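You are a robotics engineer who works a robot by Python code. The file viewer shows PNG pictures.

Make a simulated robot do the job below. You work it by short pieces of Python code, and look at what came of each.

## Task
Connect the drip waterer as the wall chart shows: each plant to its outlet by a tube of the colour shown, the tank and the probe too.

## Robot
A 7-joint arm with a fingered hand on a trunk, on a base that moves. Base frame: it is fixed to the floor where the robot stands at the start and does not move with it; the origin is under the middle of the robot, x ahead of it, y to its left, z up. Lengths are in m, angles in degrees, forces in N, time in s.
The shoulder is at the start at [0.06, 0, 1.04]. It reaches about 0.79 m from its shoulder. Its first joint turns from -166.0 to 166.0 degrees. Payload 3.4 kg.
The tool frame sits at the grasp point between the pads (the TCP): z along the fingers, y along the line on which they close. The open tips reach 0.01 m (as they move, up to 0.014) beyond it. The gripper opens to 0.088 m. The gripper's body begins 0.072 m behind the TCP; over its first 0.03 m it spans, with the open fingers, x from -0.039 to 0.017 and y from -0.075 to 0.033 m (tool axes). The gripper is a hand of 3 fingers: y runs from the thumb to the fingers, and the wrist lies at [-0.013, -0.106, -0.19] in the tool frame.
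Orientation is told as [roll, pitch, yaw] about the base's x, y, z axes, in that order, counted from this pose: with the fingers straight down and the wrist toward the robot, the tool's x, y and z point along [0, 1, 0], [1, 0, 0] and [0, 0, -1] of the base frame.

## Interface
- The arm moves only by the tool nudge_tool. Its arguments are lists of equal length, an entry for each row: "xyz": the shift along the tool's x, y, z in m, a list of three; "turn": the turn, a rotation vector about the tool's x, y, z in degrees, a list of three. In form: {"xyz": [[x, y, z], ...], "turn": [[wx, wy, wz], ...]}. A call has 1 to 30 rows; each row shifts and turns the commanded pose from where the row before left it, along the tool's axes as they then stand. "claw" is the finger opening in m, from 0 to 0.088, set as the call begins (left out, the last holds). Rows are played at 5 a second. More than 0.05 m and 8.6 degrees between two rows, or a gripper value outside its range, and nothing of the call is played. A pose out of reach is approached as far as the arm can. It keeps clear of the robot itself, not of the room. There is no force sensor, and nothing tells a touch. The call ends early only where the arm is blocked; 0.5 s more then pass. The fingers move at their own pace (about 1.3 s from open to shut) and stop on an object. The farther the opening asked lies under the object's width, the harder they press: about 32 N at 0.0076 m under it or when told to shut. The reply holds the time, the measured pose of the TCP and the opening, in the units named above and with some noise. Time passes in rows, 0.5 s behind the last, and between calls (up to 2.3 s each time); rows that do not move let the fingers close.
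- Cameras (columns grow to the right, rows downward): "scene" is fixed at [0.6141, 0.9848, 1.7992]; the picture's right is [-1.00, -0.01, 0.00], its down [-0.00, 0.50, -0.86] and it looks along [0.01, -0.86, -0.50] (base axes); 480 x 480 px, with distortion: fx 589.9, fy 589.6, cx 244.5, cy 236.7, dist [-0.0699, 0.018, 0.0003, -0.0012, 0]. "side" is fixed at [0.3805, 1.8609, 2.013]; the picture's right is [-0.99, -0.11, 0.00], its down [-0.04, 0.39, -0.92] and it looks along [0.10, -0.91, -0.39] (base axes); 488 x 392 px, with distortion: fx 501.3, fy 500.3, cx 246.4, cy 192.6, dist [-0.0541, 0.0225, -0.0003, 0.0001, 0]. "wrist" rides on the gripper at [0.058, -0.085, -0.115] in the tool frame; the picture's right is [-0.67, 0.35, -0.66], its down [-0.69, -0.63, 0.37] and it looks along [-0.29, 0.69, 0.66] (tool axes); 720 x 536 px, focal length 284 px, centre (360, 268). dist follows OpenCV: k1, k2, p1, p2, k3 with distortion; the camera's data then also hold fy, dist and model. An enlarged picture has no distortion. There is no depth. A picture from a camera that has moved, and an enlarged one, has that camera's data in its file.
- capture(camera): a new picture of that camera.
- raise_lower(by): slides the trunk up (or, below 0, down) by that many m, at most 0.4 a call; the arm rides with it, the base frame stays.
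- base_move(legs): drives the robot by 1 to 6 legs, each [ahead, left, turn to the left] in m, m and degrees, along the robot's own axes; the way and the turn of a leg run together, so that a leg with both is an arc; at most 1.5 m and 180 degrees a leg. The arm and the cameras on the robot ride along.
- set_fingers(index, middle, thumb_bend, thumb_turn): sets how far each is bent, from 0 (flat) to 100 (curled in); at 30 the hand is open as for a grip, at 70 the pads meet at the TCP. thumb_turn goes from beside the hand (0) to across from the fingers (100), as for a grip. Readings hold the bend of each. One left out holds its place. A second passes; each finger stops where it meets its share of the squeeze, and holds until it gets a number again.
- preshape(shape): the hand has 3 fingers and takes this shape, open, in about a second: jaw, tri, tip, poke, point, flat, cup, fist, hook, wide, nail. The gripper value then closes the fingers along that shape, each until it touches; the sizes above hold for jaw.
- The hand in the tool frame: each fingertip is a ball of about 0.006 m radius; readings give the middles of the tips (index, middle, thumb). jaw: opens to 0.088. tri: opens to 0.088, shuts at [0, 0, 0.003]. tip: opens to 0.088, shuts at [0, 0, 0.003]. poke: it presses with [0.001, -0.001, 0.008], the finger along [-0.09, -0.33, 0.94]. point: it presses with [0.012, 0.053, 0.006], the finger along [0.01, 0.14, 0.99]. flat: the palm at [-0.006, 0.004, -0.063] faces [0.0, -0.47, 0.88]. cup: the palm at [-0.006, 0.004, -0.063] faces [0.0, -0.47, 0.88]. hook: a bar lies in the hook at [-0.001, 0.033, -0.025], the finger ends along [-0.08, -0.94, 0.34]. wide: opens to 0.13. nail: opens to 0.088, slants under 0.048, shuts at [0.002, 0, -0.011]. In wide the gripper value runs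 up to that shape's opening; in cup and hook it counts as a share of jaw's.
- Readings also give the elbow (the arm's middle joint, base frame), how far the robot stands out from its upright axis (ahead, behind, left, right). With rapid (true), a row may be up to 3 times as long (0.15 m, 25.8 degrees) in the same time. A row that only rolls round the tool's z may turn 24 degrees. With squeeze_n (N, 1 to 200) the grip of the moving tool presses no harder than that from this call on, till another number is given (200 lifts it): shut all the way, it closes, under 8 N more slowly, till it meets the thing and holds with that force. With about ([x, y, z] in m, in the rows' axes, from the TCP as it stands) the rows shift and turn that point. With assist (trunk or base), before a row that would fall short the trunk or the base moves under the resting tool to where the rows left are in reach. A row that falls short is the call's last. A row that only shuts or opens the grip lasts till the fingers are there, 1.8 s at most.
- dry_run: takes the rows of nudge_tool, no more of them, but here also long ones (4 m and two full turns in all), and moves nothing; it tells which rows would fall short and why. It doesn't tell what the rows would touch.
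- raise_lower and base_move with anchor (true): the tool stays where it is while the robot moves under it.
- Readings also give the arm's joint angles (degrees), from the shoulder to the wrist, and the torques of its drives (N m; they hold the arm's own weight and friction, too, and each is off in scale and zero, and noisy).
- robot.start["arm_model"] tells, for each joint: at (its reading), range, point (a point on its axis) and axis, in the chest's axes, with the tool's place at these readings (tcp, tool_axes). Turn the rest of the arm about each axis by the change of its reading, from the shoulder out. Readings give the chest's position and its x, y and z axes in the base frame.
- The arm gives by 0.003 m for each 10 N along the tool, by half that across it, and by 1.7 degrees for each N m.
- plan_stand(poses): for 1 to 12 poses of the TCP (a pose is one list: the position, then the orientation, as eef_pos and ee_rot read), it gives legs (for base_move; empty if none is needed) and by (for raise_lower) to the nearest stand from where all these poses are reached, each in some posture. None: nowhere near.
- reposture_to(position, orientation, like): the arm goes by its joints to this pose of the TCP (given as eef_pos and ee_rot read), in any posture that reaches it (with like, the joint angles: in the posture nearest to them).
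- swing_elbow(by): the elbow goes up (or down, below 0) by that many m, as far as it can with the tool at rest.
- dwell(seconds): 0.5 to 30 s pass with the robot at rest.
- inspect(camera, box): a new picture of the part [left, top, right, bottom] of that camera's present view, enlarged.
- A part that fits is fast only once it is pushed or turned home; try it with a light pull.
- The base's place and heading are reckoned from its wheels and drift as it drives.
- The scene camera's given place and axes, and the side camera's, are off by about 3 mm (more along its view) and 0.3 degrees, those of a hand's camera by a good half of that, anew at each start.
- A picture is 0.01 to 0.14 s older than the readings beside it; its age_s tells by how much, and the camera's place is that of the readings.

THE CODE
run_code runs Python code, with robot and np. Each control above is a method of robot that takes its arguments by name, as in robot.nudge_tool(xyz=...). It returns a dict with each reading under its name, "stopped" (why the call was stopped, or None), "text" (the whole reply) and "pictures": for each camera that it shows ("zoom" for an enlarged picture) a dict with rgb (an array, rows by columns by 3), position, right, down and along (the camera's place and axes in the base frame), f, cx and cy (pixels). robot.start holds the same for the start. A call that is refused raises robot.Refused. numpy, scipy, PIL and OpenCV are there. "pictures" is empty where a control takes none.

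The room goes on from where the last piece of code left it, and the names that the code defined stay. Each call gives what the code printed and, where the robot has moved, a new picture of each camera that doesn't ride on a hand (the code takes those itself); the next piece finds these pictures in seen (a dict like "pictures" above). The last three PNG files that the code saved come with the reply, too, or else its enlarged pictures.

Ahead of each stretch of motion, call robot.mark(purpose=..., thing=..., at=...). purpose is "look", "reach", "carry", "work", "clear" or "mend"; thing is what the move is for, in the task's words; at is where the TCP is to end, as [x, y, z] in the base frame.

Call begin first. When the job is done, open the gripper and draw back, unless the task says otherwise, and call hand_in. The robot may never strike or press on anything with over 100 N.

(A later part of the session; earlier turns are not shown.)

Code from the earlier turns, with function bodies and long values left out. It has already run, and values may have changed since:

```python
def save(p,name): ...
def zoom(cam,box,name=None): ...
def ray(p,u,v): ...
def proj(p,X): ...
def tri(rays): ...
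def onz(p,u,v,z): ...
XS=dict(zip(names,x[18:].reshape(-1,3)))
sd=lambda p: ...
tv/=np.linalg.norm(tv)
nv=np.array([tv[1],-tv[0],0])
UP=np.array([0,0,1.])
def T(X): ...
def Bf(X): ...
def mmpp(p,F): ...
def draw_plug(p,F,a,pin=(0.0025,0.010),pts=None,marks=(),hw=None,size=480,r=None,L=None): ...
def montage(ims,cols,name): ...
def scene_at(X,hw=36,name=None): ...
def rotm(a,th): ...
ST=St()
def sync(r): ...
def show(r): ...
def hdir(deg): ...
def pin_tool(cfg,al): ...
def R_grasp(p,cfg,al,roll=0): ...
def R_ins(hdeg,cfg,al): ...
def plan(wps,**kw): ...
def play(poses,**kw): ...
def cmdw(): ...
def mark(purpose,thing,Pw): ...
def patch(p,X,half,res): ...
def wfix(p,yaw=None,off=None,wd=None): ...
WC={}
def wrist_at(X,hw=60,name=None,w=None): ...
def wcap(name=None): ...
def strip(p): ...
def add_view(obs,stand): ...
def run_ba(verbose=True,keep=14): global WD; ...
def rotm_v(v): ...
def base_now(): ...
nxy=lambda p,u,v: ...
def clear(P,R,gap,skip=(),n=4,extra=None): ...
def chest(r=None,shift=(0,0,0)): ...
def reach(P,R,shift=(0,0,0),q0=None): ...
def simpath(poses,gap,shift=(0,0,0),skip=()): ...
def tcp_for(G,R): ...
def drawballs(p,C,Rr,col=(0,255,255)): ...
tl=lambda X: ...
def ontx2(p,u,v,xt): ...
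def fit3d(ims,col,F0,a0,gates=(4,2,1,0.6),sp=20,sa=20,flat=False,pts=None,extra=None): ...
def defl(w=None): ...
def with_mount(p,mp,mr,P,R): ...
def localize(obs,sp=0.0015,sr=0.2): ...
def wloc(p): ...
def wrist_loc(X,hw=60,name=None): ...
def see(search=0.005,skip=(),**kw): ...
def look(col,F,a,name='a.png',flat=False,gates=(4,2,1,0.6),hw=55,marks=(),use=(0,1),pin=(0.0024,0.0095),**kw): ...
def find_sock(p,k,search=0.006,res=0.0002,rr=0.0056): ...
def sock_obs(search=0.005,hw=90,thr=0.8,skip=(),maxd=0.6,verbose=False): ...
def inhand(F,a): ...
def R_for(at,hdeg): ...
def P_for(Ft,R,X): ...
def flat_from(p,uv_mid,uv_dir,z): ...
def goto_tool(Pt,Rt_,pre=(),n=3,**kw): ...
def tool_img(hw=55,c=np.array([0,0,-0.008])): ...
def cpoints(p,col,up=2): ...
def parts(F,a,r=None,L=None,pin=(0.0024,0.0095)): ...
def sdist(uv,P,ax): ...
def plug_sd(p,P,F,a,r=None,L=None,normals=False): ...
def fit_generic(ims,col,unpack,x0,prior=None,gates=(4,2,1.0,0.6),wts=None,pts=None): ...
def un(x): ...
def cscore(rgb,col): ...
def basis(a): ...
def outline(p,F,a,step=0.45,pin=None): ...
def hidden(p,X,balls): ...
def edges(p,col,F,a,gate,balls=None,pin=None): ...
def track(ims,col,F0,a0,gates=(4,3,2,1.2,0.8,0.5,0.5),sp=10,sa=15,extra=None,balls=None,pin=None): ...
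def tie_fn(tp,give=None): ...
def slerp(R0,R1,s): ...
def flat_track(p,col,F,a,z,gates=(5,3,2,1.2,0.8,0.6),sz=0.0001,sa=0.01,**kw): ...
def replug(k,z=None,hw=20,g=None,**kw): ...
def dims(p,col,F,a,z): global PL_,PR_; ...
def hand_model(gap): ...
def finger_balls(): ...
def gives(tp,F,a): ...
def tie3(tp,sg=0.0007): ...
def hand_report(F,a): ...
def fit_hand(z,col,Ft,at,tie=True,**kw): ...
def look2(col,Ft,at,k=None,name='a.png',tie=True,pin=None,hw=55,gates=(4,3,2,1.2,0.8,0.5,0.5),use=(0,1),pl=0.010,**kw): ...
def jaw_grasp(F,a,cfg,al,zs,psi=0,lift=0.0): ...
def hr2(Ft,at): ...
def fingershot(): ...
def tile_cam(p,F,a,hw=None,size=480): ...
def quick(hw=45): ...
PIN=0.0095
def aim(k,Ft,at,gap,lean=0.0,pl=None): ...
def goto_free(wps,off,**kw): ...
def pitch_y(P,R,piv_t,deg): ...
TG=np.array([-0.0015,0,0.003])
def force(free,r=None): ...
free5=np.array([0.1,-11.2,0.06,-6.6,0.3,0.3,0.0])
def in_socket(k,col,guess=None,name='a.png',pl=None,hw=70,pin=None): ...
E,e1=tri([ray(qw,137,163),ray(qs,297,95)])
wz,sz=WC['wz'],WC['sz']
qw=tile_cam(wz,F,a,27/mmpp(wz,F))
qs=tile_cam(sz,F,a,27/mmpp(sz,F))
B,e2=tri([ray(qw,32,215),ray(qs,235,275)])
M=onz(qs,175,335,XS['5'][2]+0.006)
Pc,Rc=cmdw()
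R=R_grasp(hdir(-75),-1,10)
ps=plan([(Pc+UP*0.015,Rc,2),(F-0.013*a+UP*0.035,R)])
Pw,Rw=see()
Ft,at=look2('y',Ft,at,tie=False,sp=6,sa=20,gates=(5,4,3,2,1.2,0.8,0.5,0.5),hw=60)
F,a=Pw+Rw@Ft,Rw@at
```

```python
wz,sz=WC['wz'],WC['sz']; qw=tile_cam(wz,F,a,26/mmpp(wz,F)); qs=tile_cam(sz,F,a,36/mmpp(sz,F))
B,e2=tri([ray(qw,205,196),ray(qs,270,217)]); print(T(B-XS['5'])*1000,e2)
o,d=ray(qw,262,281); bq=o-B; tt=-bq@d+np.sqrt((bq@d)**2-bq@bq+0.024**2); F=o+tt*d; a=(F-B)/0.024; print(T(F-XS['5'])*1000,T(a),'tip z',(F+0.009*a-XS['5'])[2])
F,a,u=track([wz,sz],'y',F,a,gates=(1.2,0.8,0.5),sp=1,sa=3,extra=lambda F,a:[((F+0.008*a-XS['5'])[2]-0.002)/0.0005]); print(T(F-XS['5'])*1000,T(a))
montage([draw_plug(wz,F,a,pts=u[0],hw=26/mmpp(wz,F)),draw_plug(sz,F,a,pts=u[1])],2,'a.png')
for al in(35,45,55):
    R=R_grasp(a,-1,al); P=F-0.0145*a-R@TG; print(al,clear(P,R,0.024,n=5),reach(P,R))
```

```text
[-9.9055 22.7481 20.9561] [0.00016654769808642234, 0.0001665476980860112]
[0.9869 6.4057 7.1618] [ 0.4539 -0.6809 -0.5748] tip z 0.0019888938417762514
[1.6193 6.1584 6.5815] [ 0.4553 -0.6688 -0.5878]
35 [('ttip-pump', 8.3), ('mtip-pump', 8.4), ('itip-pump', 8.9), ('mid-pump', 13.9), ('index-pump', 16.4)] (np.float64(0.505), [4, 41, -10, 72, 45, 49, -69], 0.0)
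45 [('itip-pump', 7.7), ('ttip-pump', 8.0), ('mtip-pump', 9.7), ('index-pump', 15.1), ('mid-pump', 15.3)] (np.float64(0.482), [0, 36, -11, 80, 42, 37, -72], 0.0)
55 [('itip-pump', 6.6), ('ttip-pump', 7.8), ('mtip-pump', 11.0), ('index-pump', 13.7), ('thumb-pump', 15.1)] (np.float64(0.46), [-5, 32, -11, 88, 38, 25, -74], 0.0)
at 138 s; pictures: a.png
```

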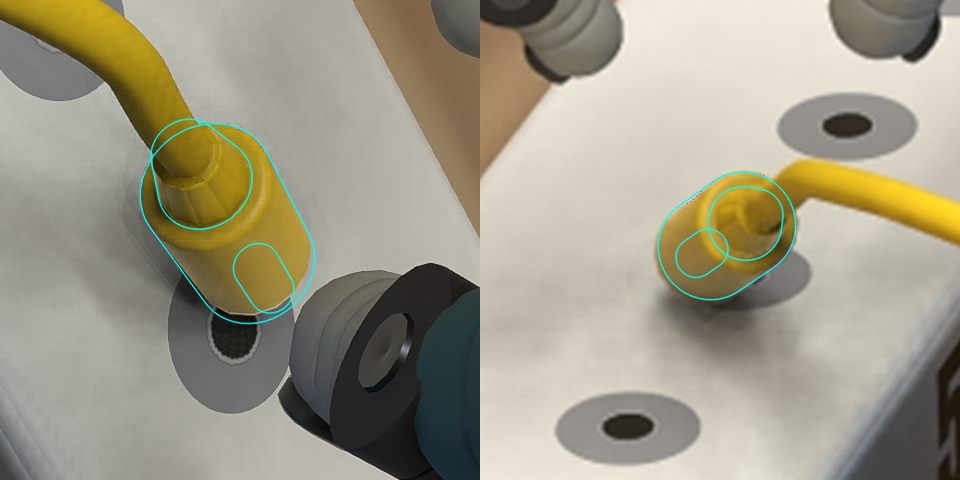

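```python
R=R_grasp(a,-1,20); P=F-0.0125*a-R@np.array([-0.001,0,0.0034]); print(clear(P,R,0.024,n=5),reach(P,R))
mark('mend','yellow tube',P); r=goto_tool(P,R,pre=[(P-0.018*R[:,2],R,2)],n=3)
Pw,Rw=see(); Ft,at=inhand(F,a); Ft,at=look2('y',Ft,at,tie=False,sp=2,sa=6,gates=(2,1.2,0.8,0.5,0.5),hw=60); F,a=Pw+Rw@Ft,Rw@at
```

```text
[('mtip-pump', 5.6), ('ttip-pump', 7.8), ('itip-pump', 9.6), ('mid-pump', 10.6), ('thumb-pump', 15.7)] (np.float64(0.54), [10, 52, -9, 55, 49, 66, -61], 0.0)
t 140.1 stopped None TCP(dtz) [ 0.8414 -0.3077  0.9362] off cmd mm [-0.9  0.   1. ] deg [-0.   0.2  0. ] gap 0.0236
  q [9.0, 52.8, -9.3, 53.6, 48.6, 65.7, -60.4] tq [0.1, -11.85, 0.29, -6.58, 0.32, -0.03, 0.01] elbow [ 0.4946 -0.3333  1.1723] tips [[0.0044, 0.0188, 0.0036], [-0.009, 0.0184, 0.0024], [0.0005, -0.0189, 0.0029]] [58.0, 59.0, 60.0, 100.0]
loc ['6', '7', '3', '2', '1', 'IN', 'C', 'B'] cost 1.2 tool-reading mm [-0.3 -0.4  0.9] tool-cmd [-1.2 -0.3  1.8] sd [0.09 0.11 0.14] rot [ 0.02 -0.08 -0.08]
in hand F [-0.0118  0.0013  0.0081] a [-0.9213  0.0587  0.3843] alpha 22.6 behind [15.6  3.8 14.5] outward [-2.1  4.2  0. ] give [6.1 5.4 6.1] sd [0.11 0.08 0.14 0.25 0.77] [89, 45]
  F [ 0.8472 -0.315   0.9261] a [ 0.4834 -0.619  -0.619 ]
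at 140 s; pictures: scene, side, a.png
```

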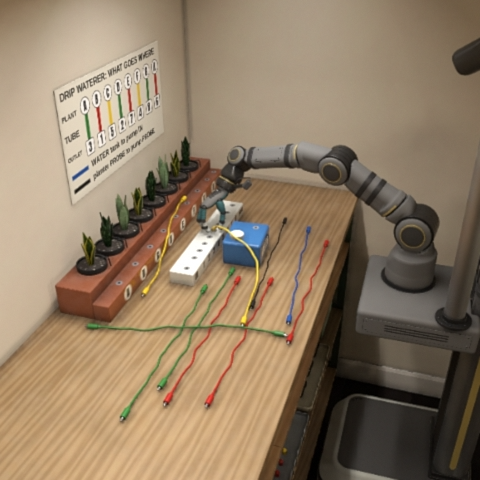

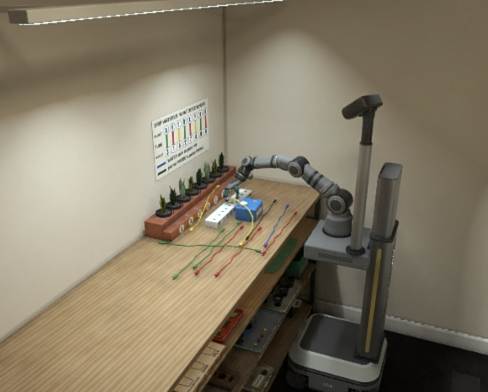

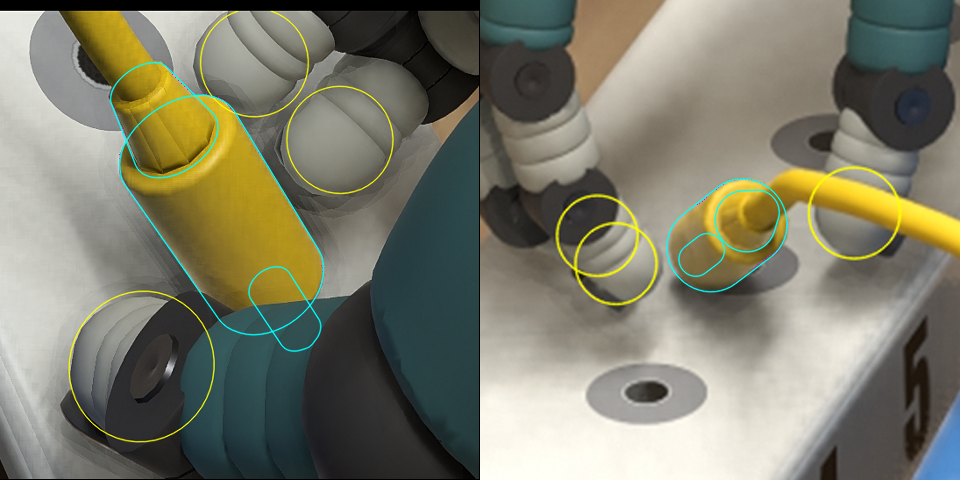

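```python
import inspect as _i
ps=robot.capture(camera='scene')['pictures']['scene']; save(ps,'s.png')
z=scene_at(F,36,'a.png')
w=wcap('w.png')
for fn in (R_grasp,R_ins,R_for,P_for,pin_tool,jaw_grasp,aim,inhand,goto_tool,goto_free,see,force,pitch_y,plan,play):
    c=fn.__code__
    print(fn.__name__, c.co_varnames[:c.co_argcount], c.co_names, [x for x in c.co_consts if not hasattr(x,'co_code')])
```

```text
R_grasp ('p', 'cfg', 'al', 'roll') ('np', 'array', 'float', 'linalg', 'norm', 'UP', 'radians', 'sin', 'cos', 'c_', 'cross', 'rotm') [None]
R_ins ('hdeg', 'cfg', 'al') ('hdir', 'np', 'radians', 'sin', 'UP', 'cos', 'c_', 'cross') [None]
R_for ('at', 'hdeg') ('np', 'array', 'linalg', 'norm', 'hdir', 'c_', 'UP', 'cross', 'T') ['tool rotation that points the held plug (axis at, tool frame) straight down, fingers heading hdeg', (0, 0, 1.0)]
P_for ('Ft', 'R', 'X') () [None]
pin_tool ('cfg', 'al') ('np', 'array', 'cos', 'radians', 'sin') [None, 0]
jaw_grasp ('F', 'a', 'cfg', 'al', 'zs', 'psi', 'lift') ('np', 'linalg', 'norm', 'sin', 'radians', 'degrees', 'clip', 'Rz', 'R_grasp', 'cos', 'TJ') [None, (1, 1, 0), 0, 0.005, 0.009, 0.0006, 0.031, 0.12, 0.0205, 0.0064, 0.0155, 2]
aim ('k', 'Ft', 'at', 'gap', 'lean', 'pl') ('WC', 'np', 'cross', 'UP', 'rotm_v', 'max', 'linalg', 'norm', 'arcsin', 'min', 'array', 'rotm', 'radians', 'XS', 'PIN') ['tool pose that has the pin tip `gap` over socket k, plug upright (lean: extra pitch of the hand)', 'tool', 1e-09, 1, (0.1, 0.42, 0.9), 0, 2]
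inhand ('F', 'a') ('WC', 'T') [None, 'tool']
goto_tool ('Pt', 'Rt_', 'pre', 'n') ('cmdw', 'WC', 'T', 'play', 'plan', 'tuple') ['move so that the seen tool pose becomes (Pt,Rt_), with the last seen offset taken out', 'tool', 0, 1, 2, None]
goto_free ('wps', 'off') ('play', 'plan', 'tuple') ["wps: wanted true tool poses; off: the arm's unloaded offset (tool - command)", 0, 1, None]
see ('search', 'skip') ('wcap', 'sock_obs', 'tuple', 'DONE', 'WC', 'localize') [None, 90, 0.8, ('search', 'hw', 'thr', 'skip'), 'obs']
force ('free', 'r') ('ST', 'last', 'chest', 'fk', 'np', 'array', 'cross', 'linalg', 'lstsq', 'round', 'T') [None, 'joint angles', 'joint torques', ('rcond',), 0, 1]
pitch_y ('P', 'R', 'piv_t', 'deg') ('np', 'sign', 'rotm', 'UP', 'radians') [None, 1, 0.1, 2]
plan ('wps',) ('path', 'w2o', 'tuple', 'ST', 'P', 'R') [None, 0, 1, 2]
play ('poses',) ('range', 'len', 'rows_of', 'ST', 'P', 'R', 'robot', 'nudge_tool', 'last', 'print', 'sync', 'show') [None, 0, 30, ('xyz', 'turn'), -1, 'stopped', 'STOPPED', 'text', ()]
at 140 s; pictures: s.png, a.png, w.png
```

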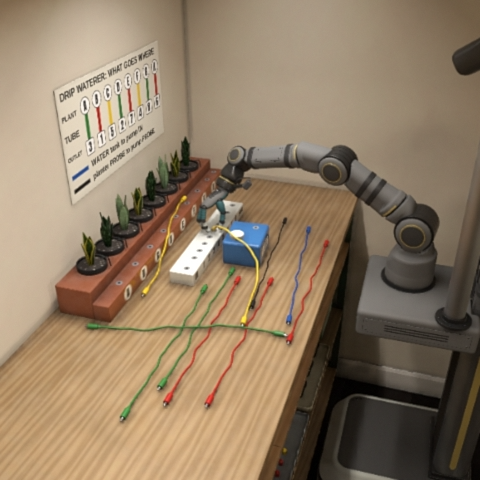

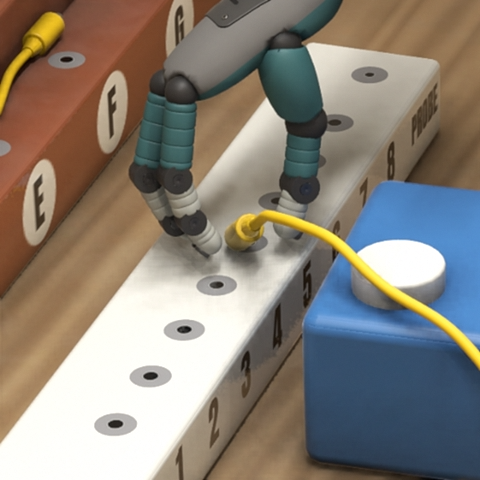

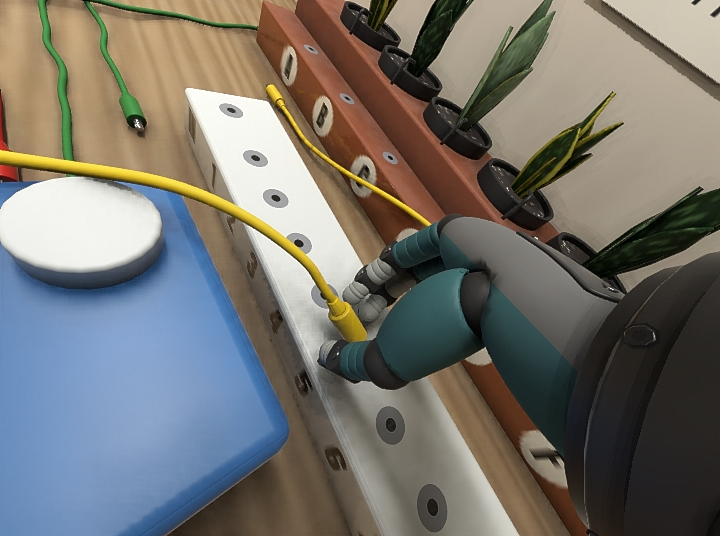

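```python
r=robot.capture(camera='wrist')
print(r['text'][:1500])
Pw,Rw=see()
print(T(Pw), np.round(Rw,3))
print(T(cmdw()[0]), np.round(cmdw()[1],3))
out=look2('y',Ft,at,'5',tie=False,pl=PIN)
print(out if not isinstance(out,dict) else out.keys())
```

```text
taken
loc ['6', '7', '3', '2', '1', 'IN', 'C', 'B'] cost 1.2 tool-reading mm [-0.3 -0.4  0.9] tool-cmd [-1.2 -0.3  1.8] sd [0.09 0.11 0.14] rot [ 0.02 -0.08 -0.08]
[ 0.8411 -0.3081  0.9371] [[-0.293  0.952 -0.093]
 [ 0.917  0.307  0.253]
 [ 0.269 -0.011 -0.963]]
[ 0.8422 -0.3078  0.9352] [[-0.295  0.951 -0.088]
 [ 0.917  0.308  0.252]
 [ 0.267 -0.006 -0.964]]
in hand F [-0.0118  0.0012  0.008 ] a [-0.9223  0.0567  0.3822] alpha 22.5 behind [15.7  3.8 14.5] outward [-2.1  4.1  0. ] give [6.1 5.4 6. ] sd [0.11 0.08 0.13 0.25 0.76] [90, 46]
  pin tip - socket mm [6.59 1.43 0.34] face - socket [2.01 7.33 6.2 ] tilt deg [ 27.7 -35.6]
(array([-0.0118,  0.0012,  0.008 ]), array([-0.9223,  0.0567,  0.3822]))
at 140 s; pictures: a.png
```

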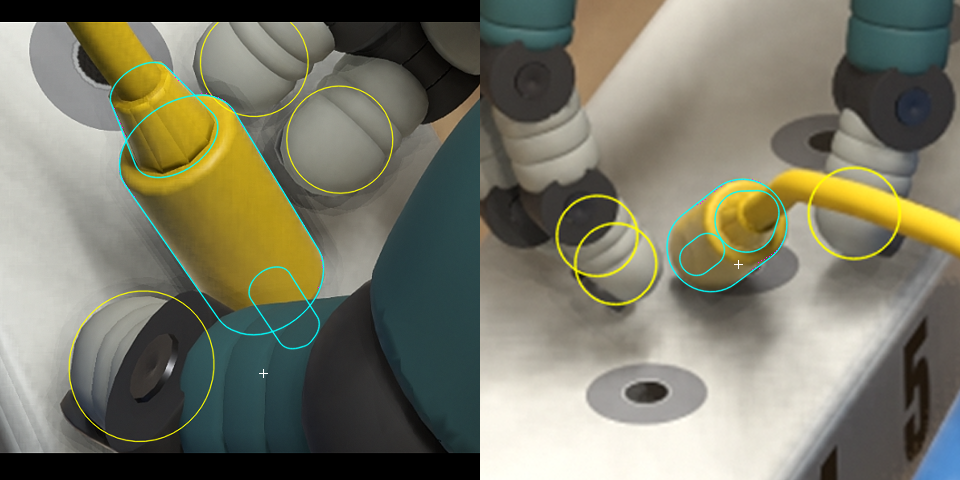

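```python
Pw,Rw=WC['tool']
aw=Rw@at
outw=Rw[:,2]-aw*(aw@Rw[:,2]); outw/=np.linalg.norm(outw)
dP=-0.0028*aw+0.0022*outw
# centre across the closing line
dP+=Rw[:,1]*0.0005
Pn=Pw+dP
print(T(Pn), clear(Pn,Rw,0.02))
mark('mend','yellow tube plug',Pn)
Pc,Rc=cmdw()
r=play(plan([(Pc+dP,Rc,2)]),claw=0.0236)
r=robot.nudge_tool(xyz=[[0,0,0]]*5,turn=[[0,0,0]]*5,claw=0.0,squeeze_n=22); sync(r); show(r)
Pw,Rw=see()
Ft,at=inhand(F,a)
Ft,at=look2('y',Ft,at,'5',tie=False,pl=PIN)
```

```text
[ 0.8393 -0.305   0.9371] [('mtip-pump', 5.1), ('ttip-pump', 7.5), ('itip-pump', 9.0), ('mid-pump', 9.9)]
t 141.2 stopped None TCP(dtz) [ 0.8408 -0.3044  0.9361] off cmd mm [0.3 0.3 0.9] deg [-0.1  0.2  0. ] gap 0.0228
  q [8.6, 51.7, -9.2, 55.6, 48.6, 64.9, -60.8] tq [0.08, -12.46, 0.31, -6.41, 0.34, 0.0, 0.0] elbow [ 0.4918 -0.33    1.1757] tips [[0.0044, 0.0188, 0.0036], [-0.0086, 0.0169, 0.0023], [0.0001, -0.0184, 0.003]] [59.0, 60.0, 59.0, 100.0]
t 143.3 stopped None TCP(dtz) [ 0.8407 -0.3044  0.936 ] off cmd mm [0. 0. 0.] deg [0. 0. 0.] gap 0.0001
  q [8.6, 51.7, -9.2, 55.6, 48.6, 64.9, -60.8] tq [0.23, -12.07, 0.12, -6.88, 0.32, 0.07, 0.05] elbow [ 0.4918 -0.33    1.1757] tips [[0.0061, 0.0027, 0.0026], [-0.0087, 0.002, 0.0045], [-0.0013, -0.0039, 0.0033]] [70.0, 71.0, 70.0, 100.0]
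loc ['6', '4', '7', '3', '2', '1', 'IN', 'C', 'B', 'A'] cost 1.5 tool-reading mm [-2.1 -0.2  0.2] tool-cmd [-2.1 -0.2  0.2] sd [0.08 0.08 0.11] rot [ 0.08  0.04 -0.03]
in hand F [-0.0157  0.0014  0.0061] a [-0.921   0.0589  0.3851] alpha 22.7 behind [21.3  7.  14.7] outward [-5.2 -1.2 -3. ] give [ -6.7 -10.9  -8. ] sd [10. 10. 10. 15. 15.] [0, 0]
  pin tip - socket mm [6.62 1.5  0.29] face - socket [2.03 7.39 6.17] tilt deg [ 27.7 -35.5]
at 144 s; pictures: scene, side, a.png
```

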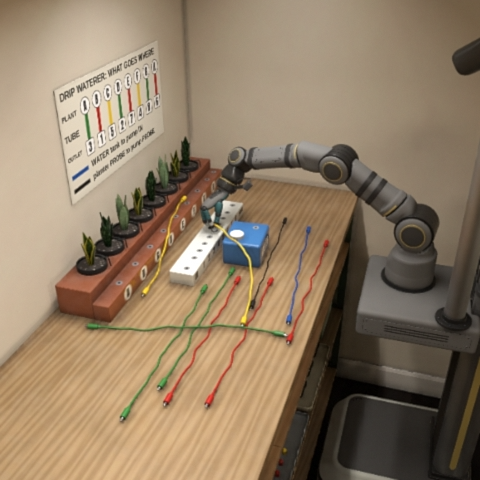

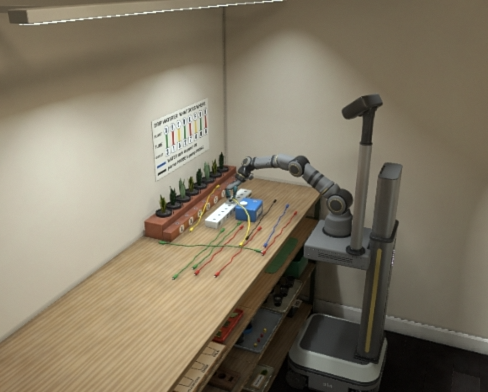

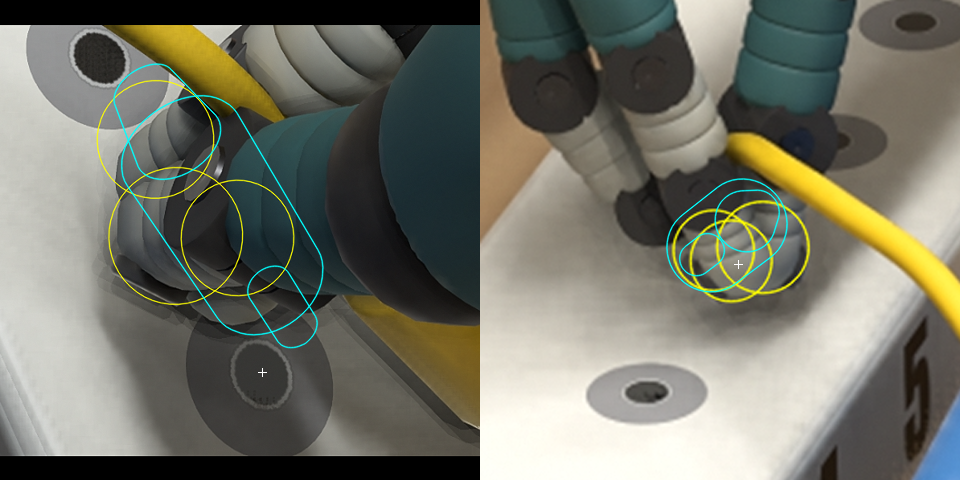

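```python
w=wcap('w.png')
z=scene_at(XS['6'],36,'a.png')
z2=zoom('side',[215,175,275,225],'b.png')
```

```text
at 144 s; pictures: w.png, a.png, b.png
```

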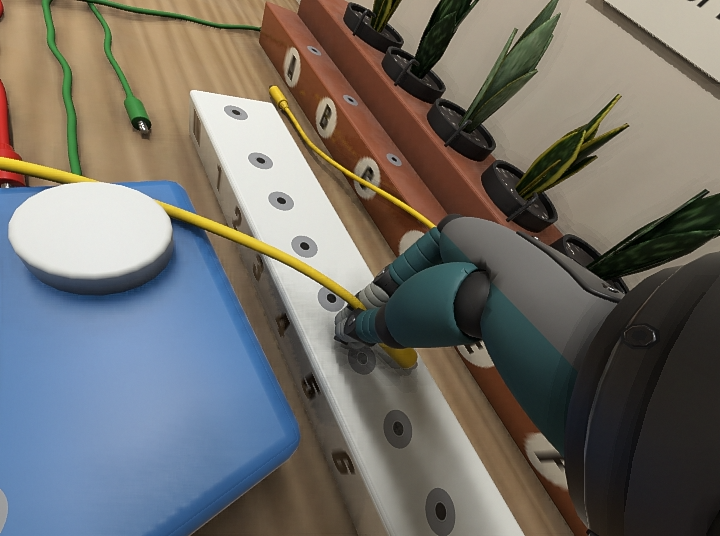

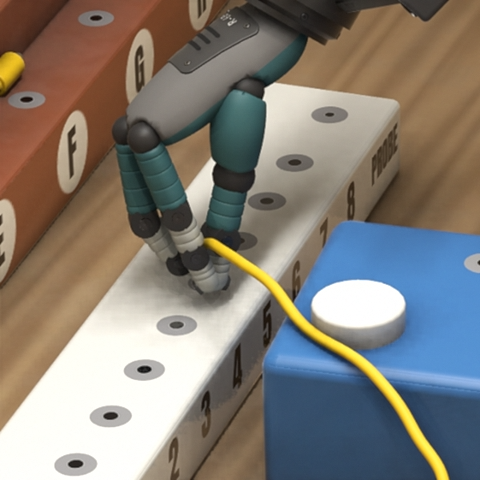

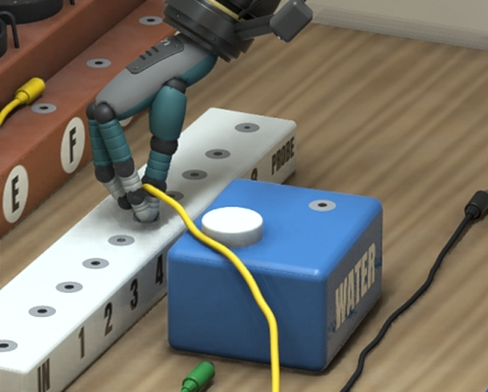

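```python
z=zoom('wrist',[320,270,470,400],'a.png')
z1=scene_at(XS['5']+np.array([0.01,-0.015,0.005]),20,'b.png')
print(robot.start['text'][:3000])
```

```text
clock: 0.0
eef_pos: [0.2217, -0.3081, 1.1878]
ee_rot: [0.0, 0.0, 0.1]
finger_gap: 0.0874
shape: jaw
bend: [30.0, 30.0, 30.0, 97.0]
fingertips: [[0.0061, 0.0488, 0.003], [-0.0092, 0.0504, 0.0029], [0.0, -0.0501, 0.0008]]
joint angles: [76.5, -2.3, -3.5, 84.5, 36.2, 90.3, -77.3]
joint torques: [0.19, -5.17, 0.4, -6.59, 0.33, 0.02, 0.05]
elbow: [0.0647, -0.0231, 1.3047]
trunk travel left (down, up): [-0.513, 0.077]
robot x, y, heading: [-0.0001, -0.0024, 0.1]
stands out: [0.285, 0.245, 0.24, 0.364]
chest position: [-0.0013, 0.0007, 1.0398]
chest axes: [[1.0, 0.0, 0.0008], [0.0, 1.0, -0.0001], [-0.0008, 0.0001, 1.0]]
at 144 s; pictures: a.png, b.png
```

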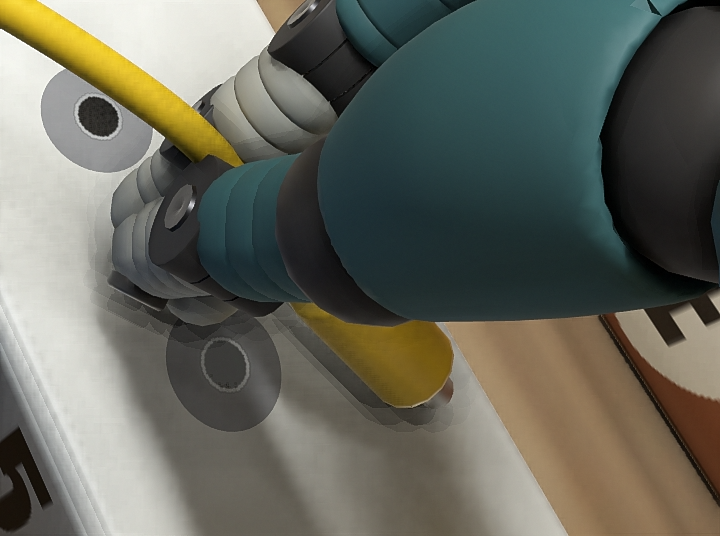

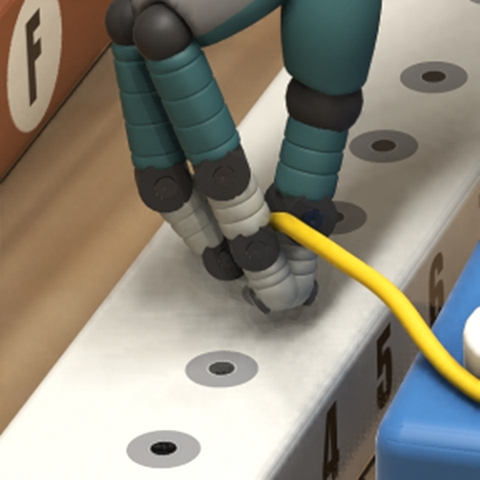

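```python
Pc,Rc=cmdw()
Pn=Pc+np.array([0,0,0.010])
mark('mend','yellow tube plug',Pn)
r=play(plan([(Pc,Rc,2),(Pn,Rc,2)]),claw=0.03)
Pw,Rw=see()
z=zoom('wrist',[300,270,470,420],'a.png')
z1=scene_at(XS['5']+np.array([0.01,-0.015,0.005]),20,'b.png')
```

```text
t 146.9 stopped None TCP(dtz) [ 0.8391 -0.3032  0.9478] off cmd mm [-1.5  1.2  1.8] deg [-0.1 -0.   0. ] gap 0.0301
  q [8.5, 51.0, -9.4, 54.7, 48.2, 66.0, -59.7] tq [0.06, -11.72, 0.19, -7.18, 0.29, 0.08, 0.12] elbow [ 0.4879 -0.3293  1.1773] tips [[0.0046, 0.0211, 0.0042], [-0.0087, 0.022, 0.0024], [-0.0001, -0.0222, 0.0037]] [56.0, 56.0, 57.0, 100.0]
loc ['6', '4', '7', '3', '2', '1', 'IN', 'C', 'B', 'A'] cost 2.5 tool-reading mm [-0.7 -1.3 -0.8] tool-cmd [-2.2 -0.1  1. ] sd [0.09 0.1  0.12] rot [0.03 0.   0.05]
at 147 s; pictures: scene, side, a.png, b.png
```

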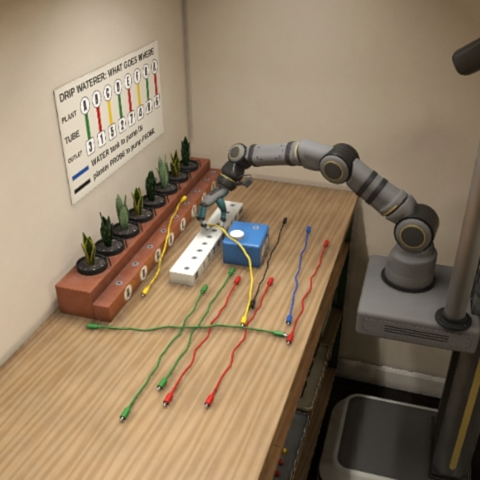

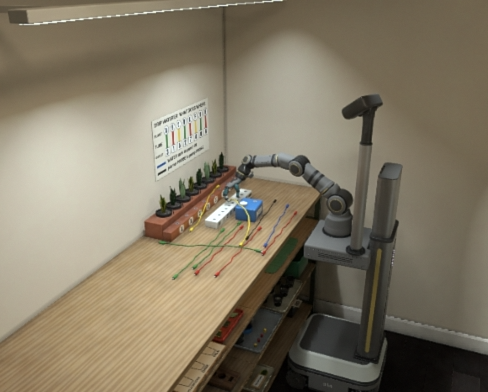

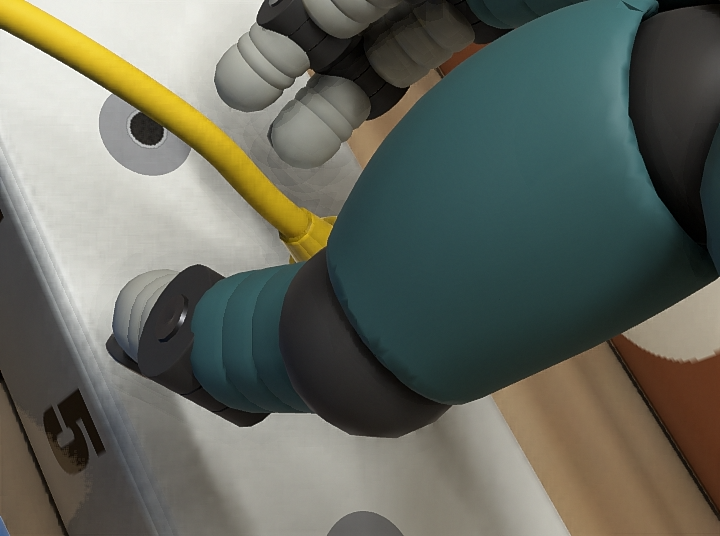

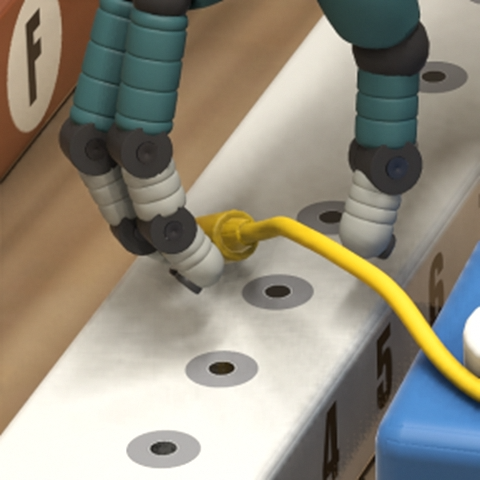

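```python
X0=XS['5']+Bf([0.86,-0.33,0.93])-Bf([0.845,-0.322,0.92])
zs_=scene_at(X0,12)
ps=sd(robot.capture(camera='side')['pictures']['side'])
u,v=proj(ps,X0); print(u,v)
zd_=sd(zoom('side',[int(u)-12,int(v)-10,int(u)+12,int(v)+10]))
zw_=wrist_loc(X0,60)
for p in (zs_,zd_,zw_): print(p['rgb'].shape, proj(p,X0))
save(zs_,'a.png'); save(zd_,'b.png'); save(zw_,'c.png')
```

```text
230.45115889649819 200.0128474118811
(480, 480, 3) [242.02  245.973]
(392, 488, 3) [250.6113 196.0596]
(536, 720, 3) [360.901  268.6277]
at 147 s; pictures: a.png, b.png, c.png
```

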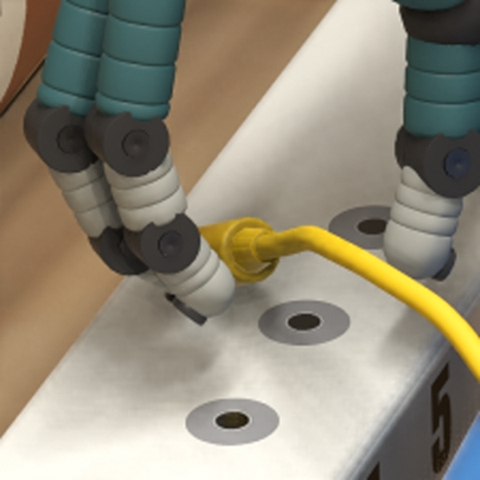

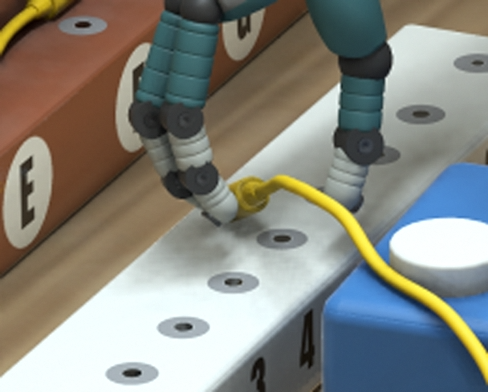

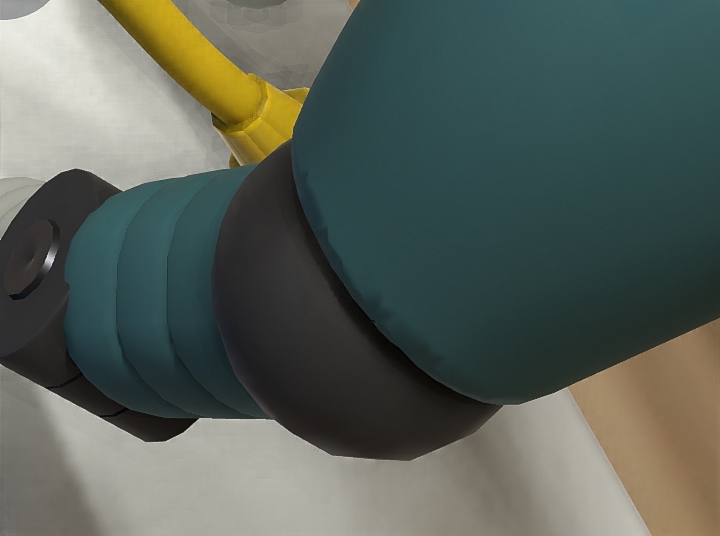

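```python
E=tri([ray(zs_,263,245),ray(zw_,240,104)])
print(E)
E=E[0] if isinstance(E,tuple) else E
print(T(E))
best=[]
for hd in (-60,-50,-40,-30):
  for pit in (20,25,30):
    hv=np.cos(np.radians(hd))*nv+np.sin(np.radians(hd))*tv
    aa=hv*np.cos(np.radians(pit))-UP*np.sin(np.radians(pit))
    FF=E+aa*0.032
    print(hd,pit,'face',T(FF),'rim z',round(FF[2]-0.0065*np.cos(np.radians(pit)),4),'pin z',round((FF+aa*PIN)[2]-0.0022,4),'shoulder px',np.round(proj(zs_,E+aa*0.008)),'face px',np.round(proj(zs_,FF)),'w',np.round(proj(zw_,E+aa*0.008)))
```

```text
(array([ 0.7268, -0.5381,  0.9416]), [0.00020764258208442083, 0.00020764258208447206])
[ 0.8487 -0.3122  0.9416]
-60 20 face [ 0.8638 -0.3382  0.9306] rim z 0.9245 pin z 0.9252 shoulder px [257. 240.] face px [238. 222.] w [291. 160.]
-60 25 face [ 0.8632 -0.3373  0.9281] rim z 0.9222 pin z 0.9219 shoulder px [258. 243.] face px [239. 236.] w [285. 161.]
-60 30 face [ 0.8626 -0.3362  0.9256] rim z 0.92 pin z 0.9186 shoulder px [258. 247.] face px [241. 250.] w [280. 161.]
-50 20 face [ 0.8681 -0.3352  0.9306] rim z 0.9245 pin z 0.9252 shoulder px [251. 241.] face px [212. 226.] w [295. 149.]
-50 25 face [ 0.8674 -0.3344  0.9281] rim z 0.9222 pin z 0.9219 shoulder px [251. 244.] face px [214. 240.] w [289. 150.]
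-50 30 face [ 0.8666 -0.3334  0.9256] rim z 0.92 pin z 0.9186 shoulder px [252. 248.] face px [217. 254.] w [284. 151.]
-40 20 face [ 0.8718 -0.3315  0.9306] rim z 0.9245 pin z 0.9252 shoulder px [245. 242.] face px [188. 232.] w [297. 137.]
-40 25 face [ 0.871  -0.3308  0.9281] rim z 0.9222 pin z 0.9219 shoulder px [245. 246.] face px [191. 246.] w [292. 139.]
-40 30 face [ 0.87   -0.33    0.9256] rim z 0.92 pin z 0.9186 shoulder px [246. 249.] face px [195. 259.] w [285. 140.]
-30 20 face [ 0.8748 -0.3272  0.9306] rim z 0.9245 pin z 0.9252 shoulder px [239. 244.] face px [166. 240.] w [297. 124.]
-30 25 face [ 0.8739 -0.3267  0.9281] rim z 0.9222 pin z 0.9219 shoulder px [240. 248.] face px [170. 253.] w [292. 126.]
-30 30 face [ 0.8727 -0.326   0.9256] rim z 0.92 pin z 0.9186 shoulder px [241. 251.] face px [175. 267.] w [286. 128.]
at 147 s; pictures: none, as the robot has not moved
```

```python
def hp(hd,pit):
    hv=np.cos(np.radians(hd))*nv+np.sin(np.radians(hd))*tv
    return hv*np.cos(np.radians(pit))-UP*np.sin(np.radians(pit))
a=hp(-46,28); F=E+a*0.032
Ft,at=inhand(F,a)
Ft2,at2=look2('y',Ft,at,'5',tie=False,pl=PIN,sp=0.7,sa=3,gates=(1.2,0.8,0.5,0.5))
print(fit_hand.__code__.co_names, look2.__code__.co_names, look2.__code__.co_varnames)
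```

```text
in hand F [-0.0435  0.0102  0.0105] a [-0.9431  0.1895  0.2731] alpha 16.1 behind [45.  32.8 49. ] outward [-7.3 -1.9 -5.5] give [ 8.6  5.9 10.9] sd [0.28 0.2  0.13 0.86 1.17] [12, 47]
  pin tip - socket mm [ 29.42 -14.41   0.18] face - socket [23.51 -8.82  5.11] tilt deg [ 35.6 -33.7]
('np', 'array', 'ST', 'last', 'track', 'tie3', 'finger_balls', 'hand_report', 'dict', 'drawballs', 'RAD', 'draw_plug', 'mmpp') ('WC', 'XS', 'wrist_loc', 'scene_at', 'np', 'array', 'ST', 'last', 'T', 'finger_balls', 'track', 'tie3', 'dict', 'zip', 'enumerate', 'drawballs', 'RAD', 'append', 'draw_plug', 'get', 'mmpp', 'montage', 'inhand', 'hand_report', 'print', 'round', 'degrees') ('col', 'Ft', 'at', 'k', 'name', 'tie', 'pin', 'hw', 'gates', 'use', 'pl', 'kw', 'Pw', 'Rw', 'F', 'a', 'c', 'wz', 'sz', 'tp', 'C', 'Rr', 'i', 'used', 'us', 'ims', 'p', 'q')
at 147 s; pictures: a.png
```

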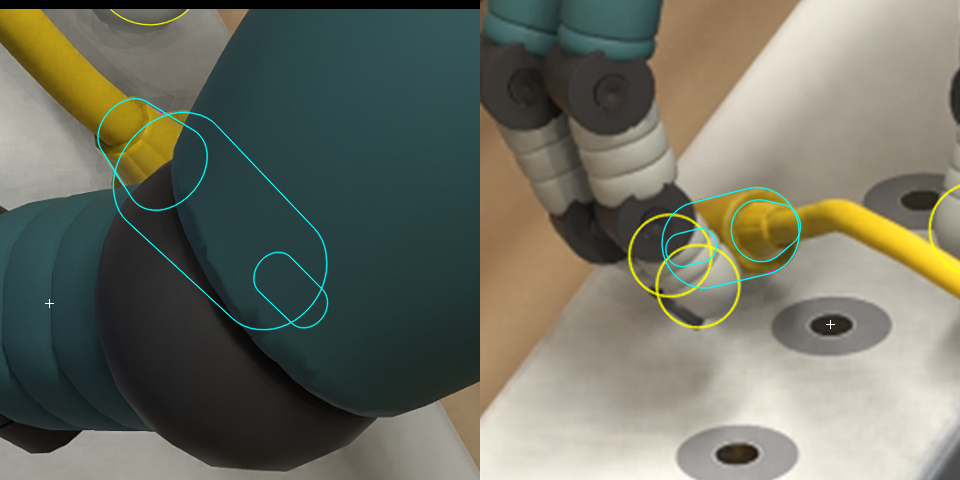

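```python
Pw,Rw=WC['tool']
F=Pw+Rw@Ft2; a=Rw@at2
print(T(F), a@nv,a@tv,a[2])
def grasp3(F,a,cfg=-1,al=12,back=0.0128,out=0.0003,roll=0.0):
    """jaw pose on a plug (face F, pin dir a): middle of the tips `back` behind the face, axis `out` beyond the tips"""
    a=a/np.linalg.norm(a)
    y=np.cross(UP,a)*(-cfg); y/=np.linalg.norm(y)
    y=rotm(a,np.radians(roll))@y if False else y
    at=pin_tool(cfg,al); yt=np.array([0,1.,0])
    R=np.c_[a,y,np.cross(a,y)]@np.c_[at,yt,np.cross(at,yt)].T
    ot=np.array([0,0,1.])-at*at[2]; ot/=np.linalg.norm(ot)
    G=F-a*back
    P=G-R@(np.array([-0.002,0,0.003])+ot*out)
    return P,R
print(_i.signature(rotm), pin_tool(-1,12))
Pg,Rg=grasp3(F,a,-1,12)
print(T(Pg),np.round(Rg,3),clear(Pg,Rg,0.02),reach(Pg,Rg))
```

```text
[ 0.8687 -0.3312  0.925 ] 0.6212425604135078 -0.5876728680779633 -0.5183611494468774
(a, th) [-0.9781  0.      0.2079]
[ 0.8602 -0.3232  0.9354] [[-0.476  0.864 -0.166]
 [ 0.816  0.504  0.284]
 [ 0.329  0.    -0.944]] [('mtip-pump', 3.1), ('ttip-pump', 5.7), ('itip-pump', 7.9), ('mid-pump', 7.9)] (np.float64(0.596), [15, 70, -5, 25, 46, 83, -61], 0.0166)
at 147 s; pictures: none, as the robot has not moved
```

```python
E=F-0.032*a
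a2=hp(-60,31); F2=E+0.032*a2
Pg,Rg=grasp3(F2,a2,-1,12)
print(T(Pg),clear(Pg,Rg,0.03),clear(Pg,Rg,0.012),reach(Pg,Rg))
mark('mend','yellow tube plug',Pg)
r=goto_tool(Pg,Rg,n=4)
Pw,Rw=see()
print('err',np.round((Pw-Pg)*1000,1))
Ft,at=inhand(F,a)
Ft,at=look2('y',Ft,at,'5',tie=False,pl=PIN,sp=2,sa=5,gates=(2,1.2,0.8,0.5,0.5))
```

```text
[ 0.8566 -0.326   0.9355] [('mtip-pump', 3.3), ('ttip-pump', 6.1), ('itip-pump', 8.1), ('mid-pump', 8.5)] [('mtip-pump', 3.2), ('ttip-pump', 5.5), ('mid-pump', 7.7), ('itip-pump', 7.9)] (np.float64(0.556), [12, 59, -9, 44, 50, 69, -55], 0.0)
t 148.5 stopped None TCP(dtz) [ 0.8575 -0.3268  0.9361] off cmd mm [-1.4 -0.8  1.6] deg [ 0.  -0.2  0.3] gap 0.0301
  q [12.3, 60.1, -8.9, 41.9, 49.8, 69.5, -54.7] tq [0.57, -12.34, 0.37, -7.25, 0.36, 0.06, 0.09] elbow [ 0.5057 -0.3479  1.1412] tips [[0.0046, 0.0211, 0.0042], [-0.0087, 0.022, 0.0024], [-0.0001, -0.0222, 0.0037]] [56.0, 56.0, 57.0, 100.0]
loc ['6', '5', '7', '4', '3', '2', '1', 'D', 'IN', 'C', 'B', 'A'] cost 2.0 tool-reading mm [-0.3  0.8 -1.1] tool-cmd [-1.6 -0.1  0.5] sd [0.08 0.06 0.13] rot [ 0.09 -0.07  0.08]
err [ 0.6 -0.1 -0.5]
in hand F [-0.013   0.0074  0.006 ] a [-0.945   0.2443  0.2174] alpha 13.0 behind [13.7  1.3 19.9] outward [-2.2  2.5 -0.7] give [ 5.2  3.1 12.2] sd [0.08 0.08 0.09 0.19 0.49] [92, 70]
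  pin tip - socket mm [ 29.7  -14.27   0.32] face - socket [23.73 -8.71  5.2 ] tilt deg [ 36.  -33.5]
at 148 s; pictures: scene, side, a.png
```

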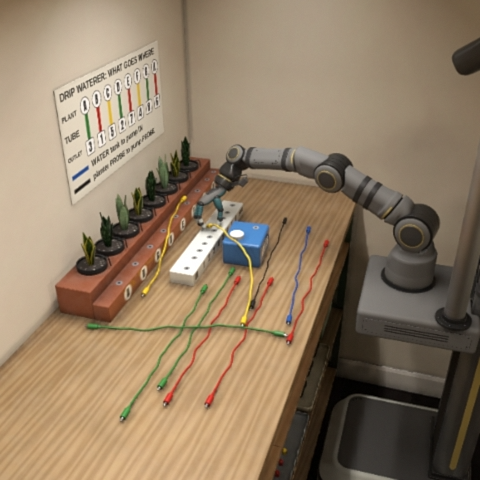

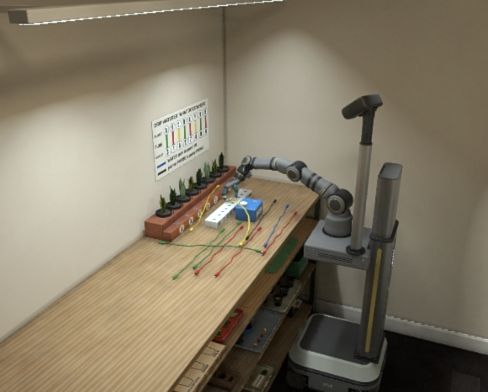

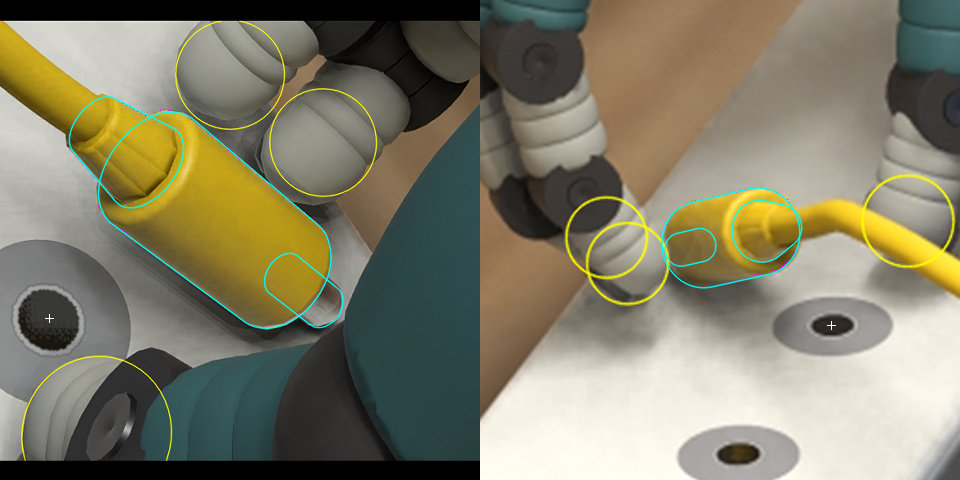

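```python
Pc,Rc=cmdw()
aw=Rw@at
r=play(plan([(Pc-aw*0.001,Rc,1),(Pc-aw*0.001,Rc,3)]),claw=0.012,squeeze_n=7)
Pw,Rw=see()
Ft,at=look2('y',np.array([-0.0148,0.001,0.006]),np.array([-0.975,0.03,0.22]),'5',tie=False,pl=PIN,sp=3,sa=8)
```

```text
t 150.9 stopped None TCP(dtz) [ 0.8573 -0.3244  0.9364] off cmd mm [-0.9  0.9  1.4] deg [ 0.  -0.2  0.3] gap 0.012
  q [12.3, 59.7, -8.9, 42.5, 49.8, 69.4, -54.8] tq [0.18, -12.75, 0.37, -6.85, 0.36, 0.1, 0.06] elbow [ 0.5057 -0.3484  1.1406] tips [[0.0045, 0.0103, 0.0031], [-0.0091, 0.0125, 0.0032], [0.0001, -0.0119, 0.002]] [67.0, 65.0, 65.0, 100.0]
loc ['6', '5', '7', '4', '3', '2', '1', 'D', 'IN', 'C', 'B', 'A'] cost 2.9 tool-reading mm [-0.5 -1.5 -0.7] tool-cmd [-1.4 -0.6  0.7] sd [0.08 0.07 0.13] rot [-0.01  0.08 -0.01]
in hand F [-0.0151  0.0017  0.0056] a [-0.9697  0.1392  0.2005] alpha 11.7 behind [18.3  4.8 17.3] outward [-1.5  1.2  0.5] give [-1.2 -0.9 -2. ] sd [0.09 0.13 0.1  0.26 0.63] [66, 56]
  pin tip - socket mm [ 24.67 -19.57   0.74] face - socket [ 19.42 -13.27   5.54] tilt deg [ 31.6 -38. ]
at 151 s; pictures: scene, side, a.png
```

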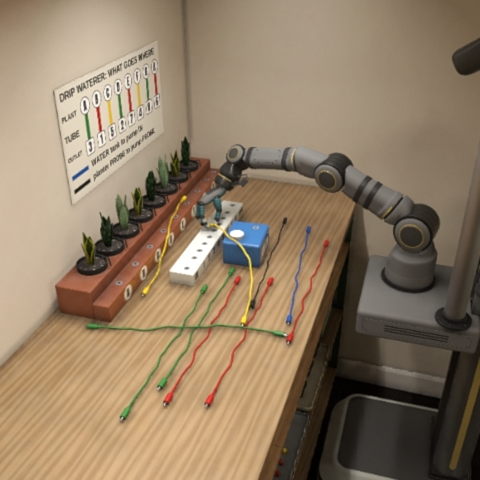

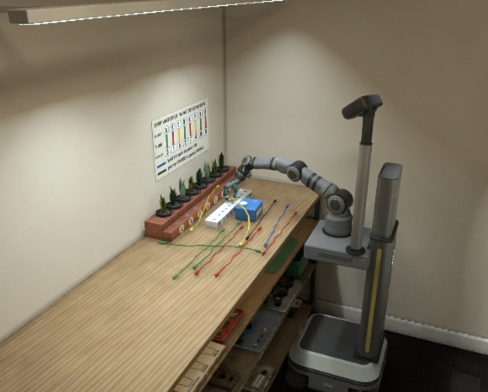

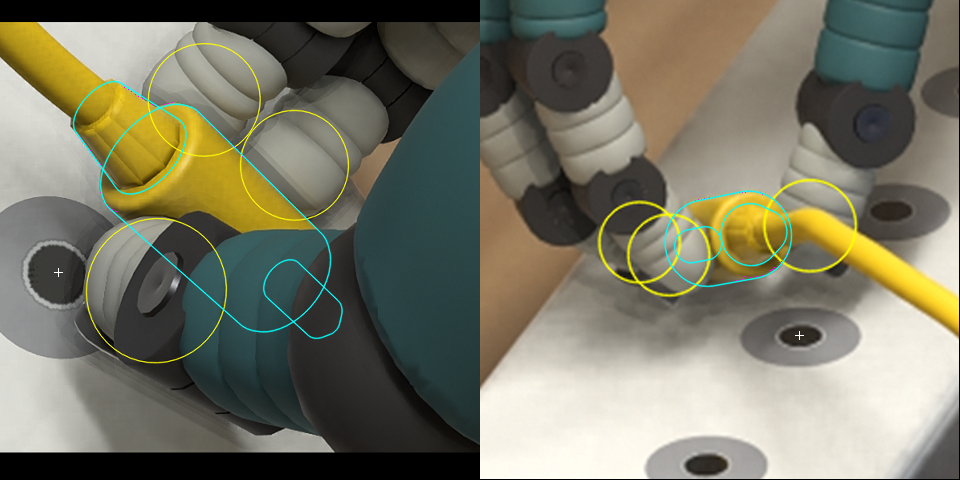

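```python
r=robot.nudge_tool(xyz=[[0,0,0]]*4,turn=[[0,0,0]]*4,claw=0.0,squeeze_n=20); sync(r); show(r)
Pw,Rw=see()
Ft,at=look2('y',Ft,at,'5',tie=False,pl=PIN,sp=3,sa=8)
```

```text
t 152.1 stopped None TCP(dtz) [ 0.8573 -0.3243  0.9363] off cmd mm [0. 0. 0.] deg [0. 0. 0.] gap 0.0101
  q [12.3, 59.7, -8.9, 42.5, 49.8, 69.4, -54.8] tq [0.32, -12.85, 0.31, -6.84, 0.36, 0.0, 0.06] elbow [ 0.5057 -0.3484  1.1406] tips [[0.0015, 0.0082, 0.0034], [-0.0071, 0.0096, 0.0026], [0.0, -0.0099, 0.0021]] [68.0, 68.0, 65.0, 100.0]
loc ['6', '7', '4', '3', '2', '1', 'D', 'IN', 'C', 'B', 'A'] cost 1.3 tool-reading mm [-0.5 -1.5 -0.6] tool-cmd [-0.5 -1.5 -0.6] sd [0.08 0.07 0.13] rot [-0.01  0.09 -0.01]
in hand F [-0.016  -0.0003  0.0051] a [-0.9773  0.0199  0.2109] alpha 12.2 behind [17.3  9.  16.4] outward [-2.1  0.5 -0.5] give [-3.4 -2.4 -4. ] sd [0.15 0.15 0.12 0.38 0.89] [50, 46]
  pin tip - socket mm [ 22.44 -22.1    0.86] face - socket [ 18.16 -15.19   5.78] tilt deg [ 25.9 -41.6]
at 152 s; pictures: scene, side, a.png
```

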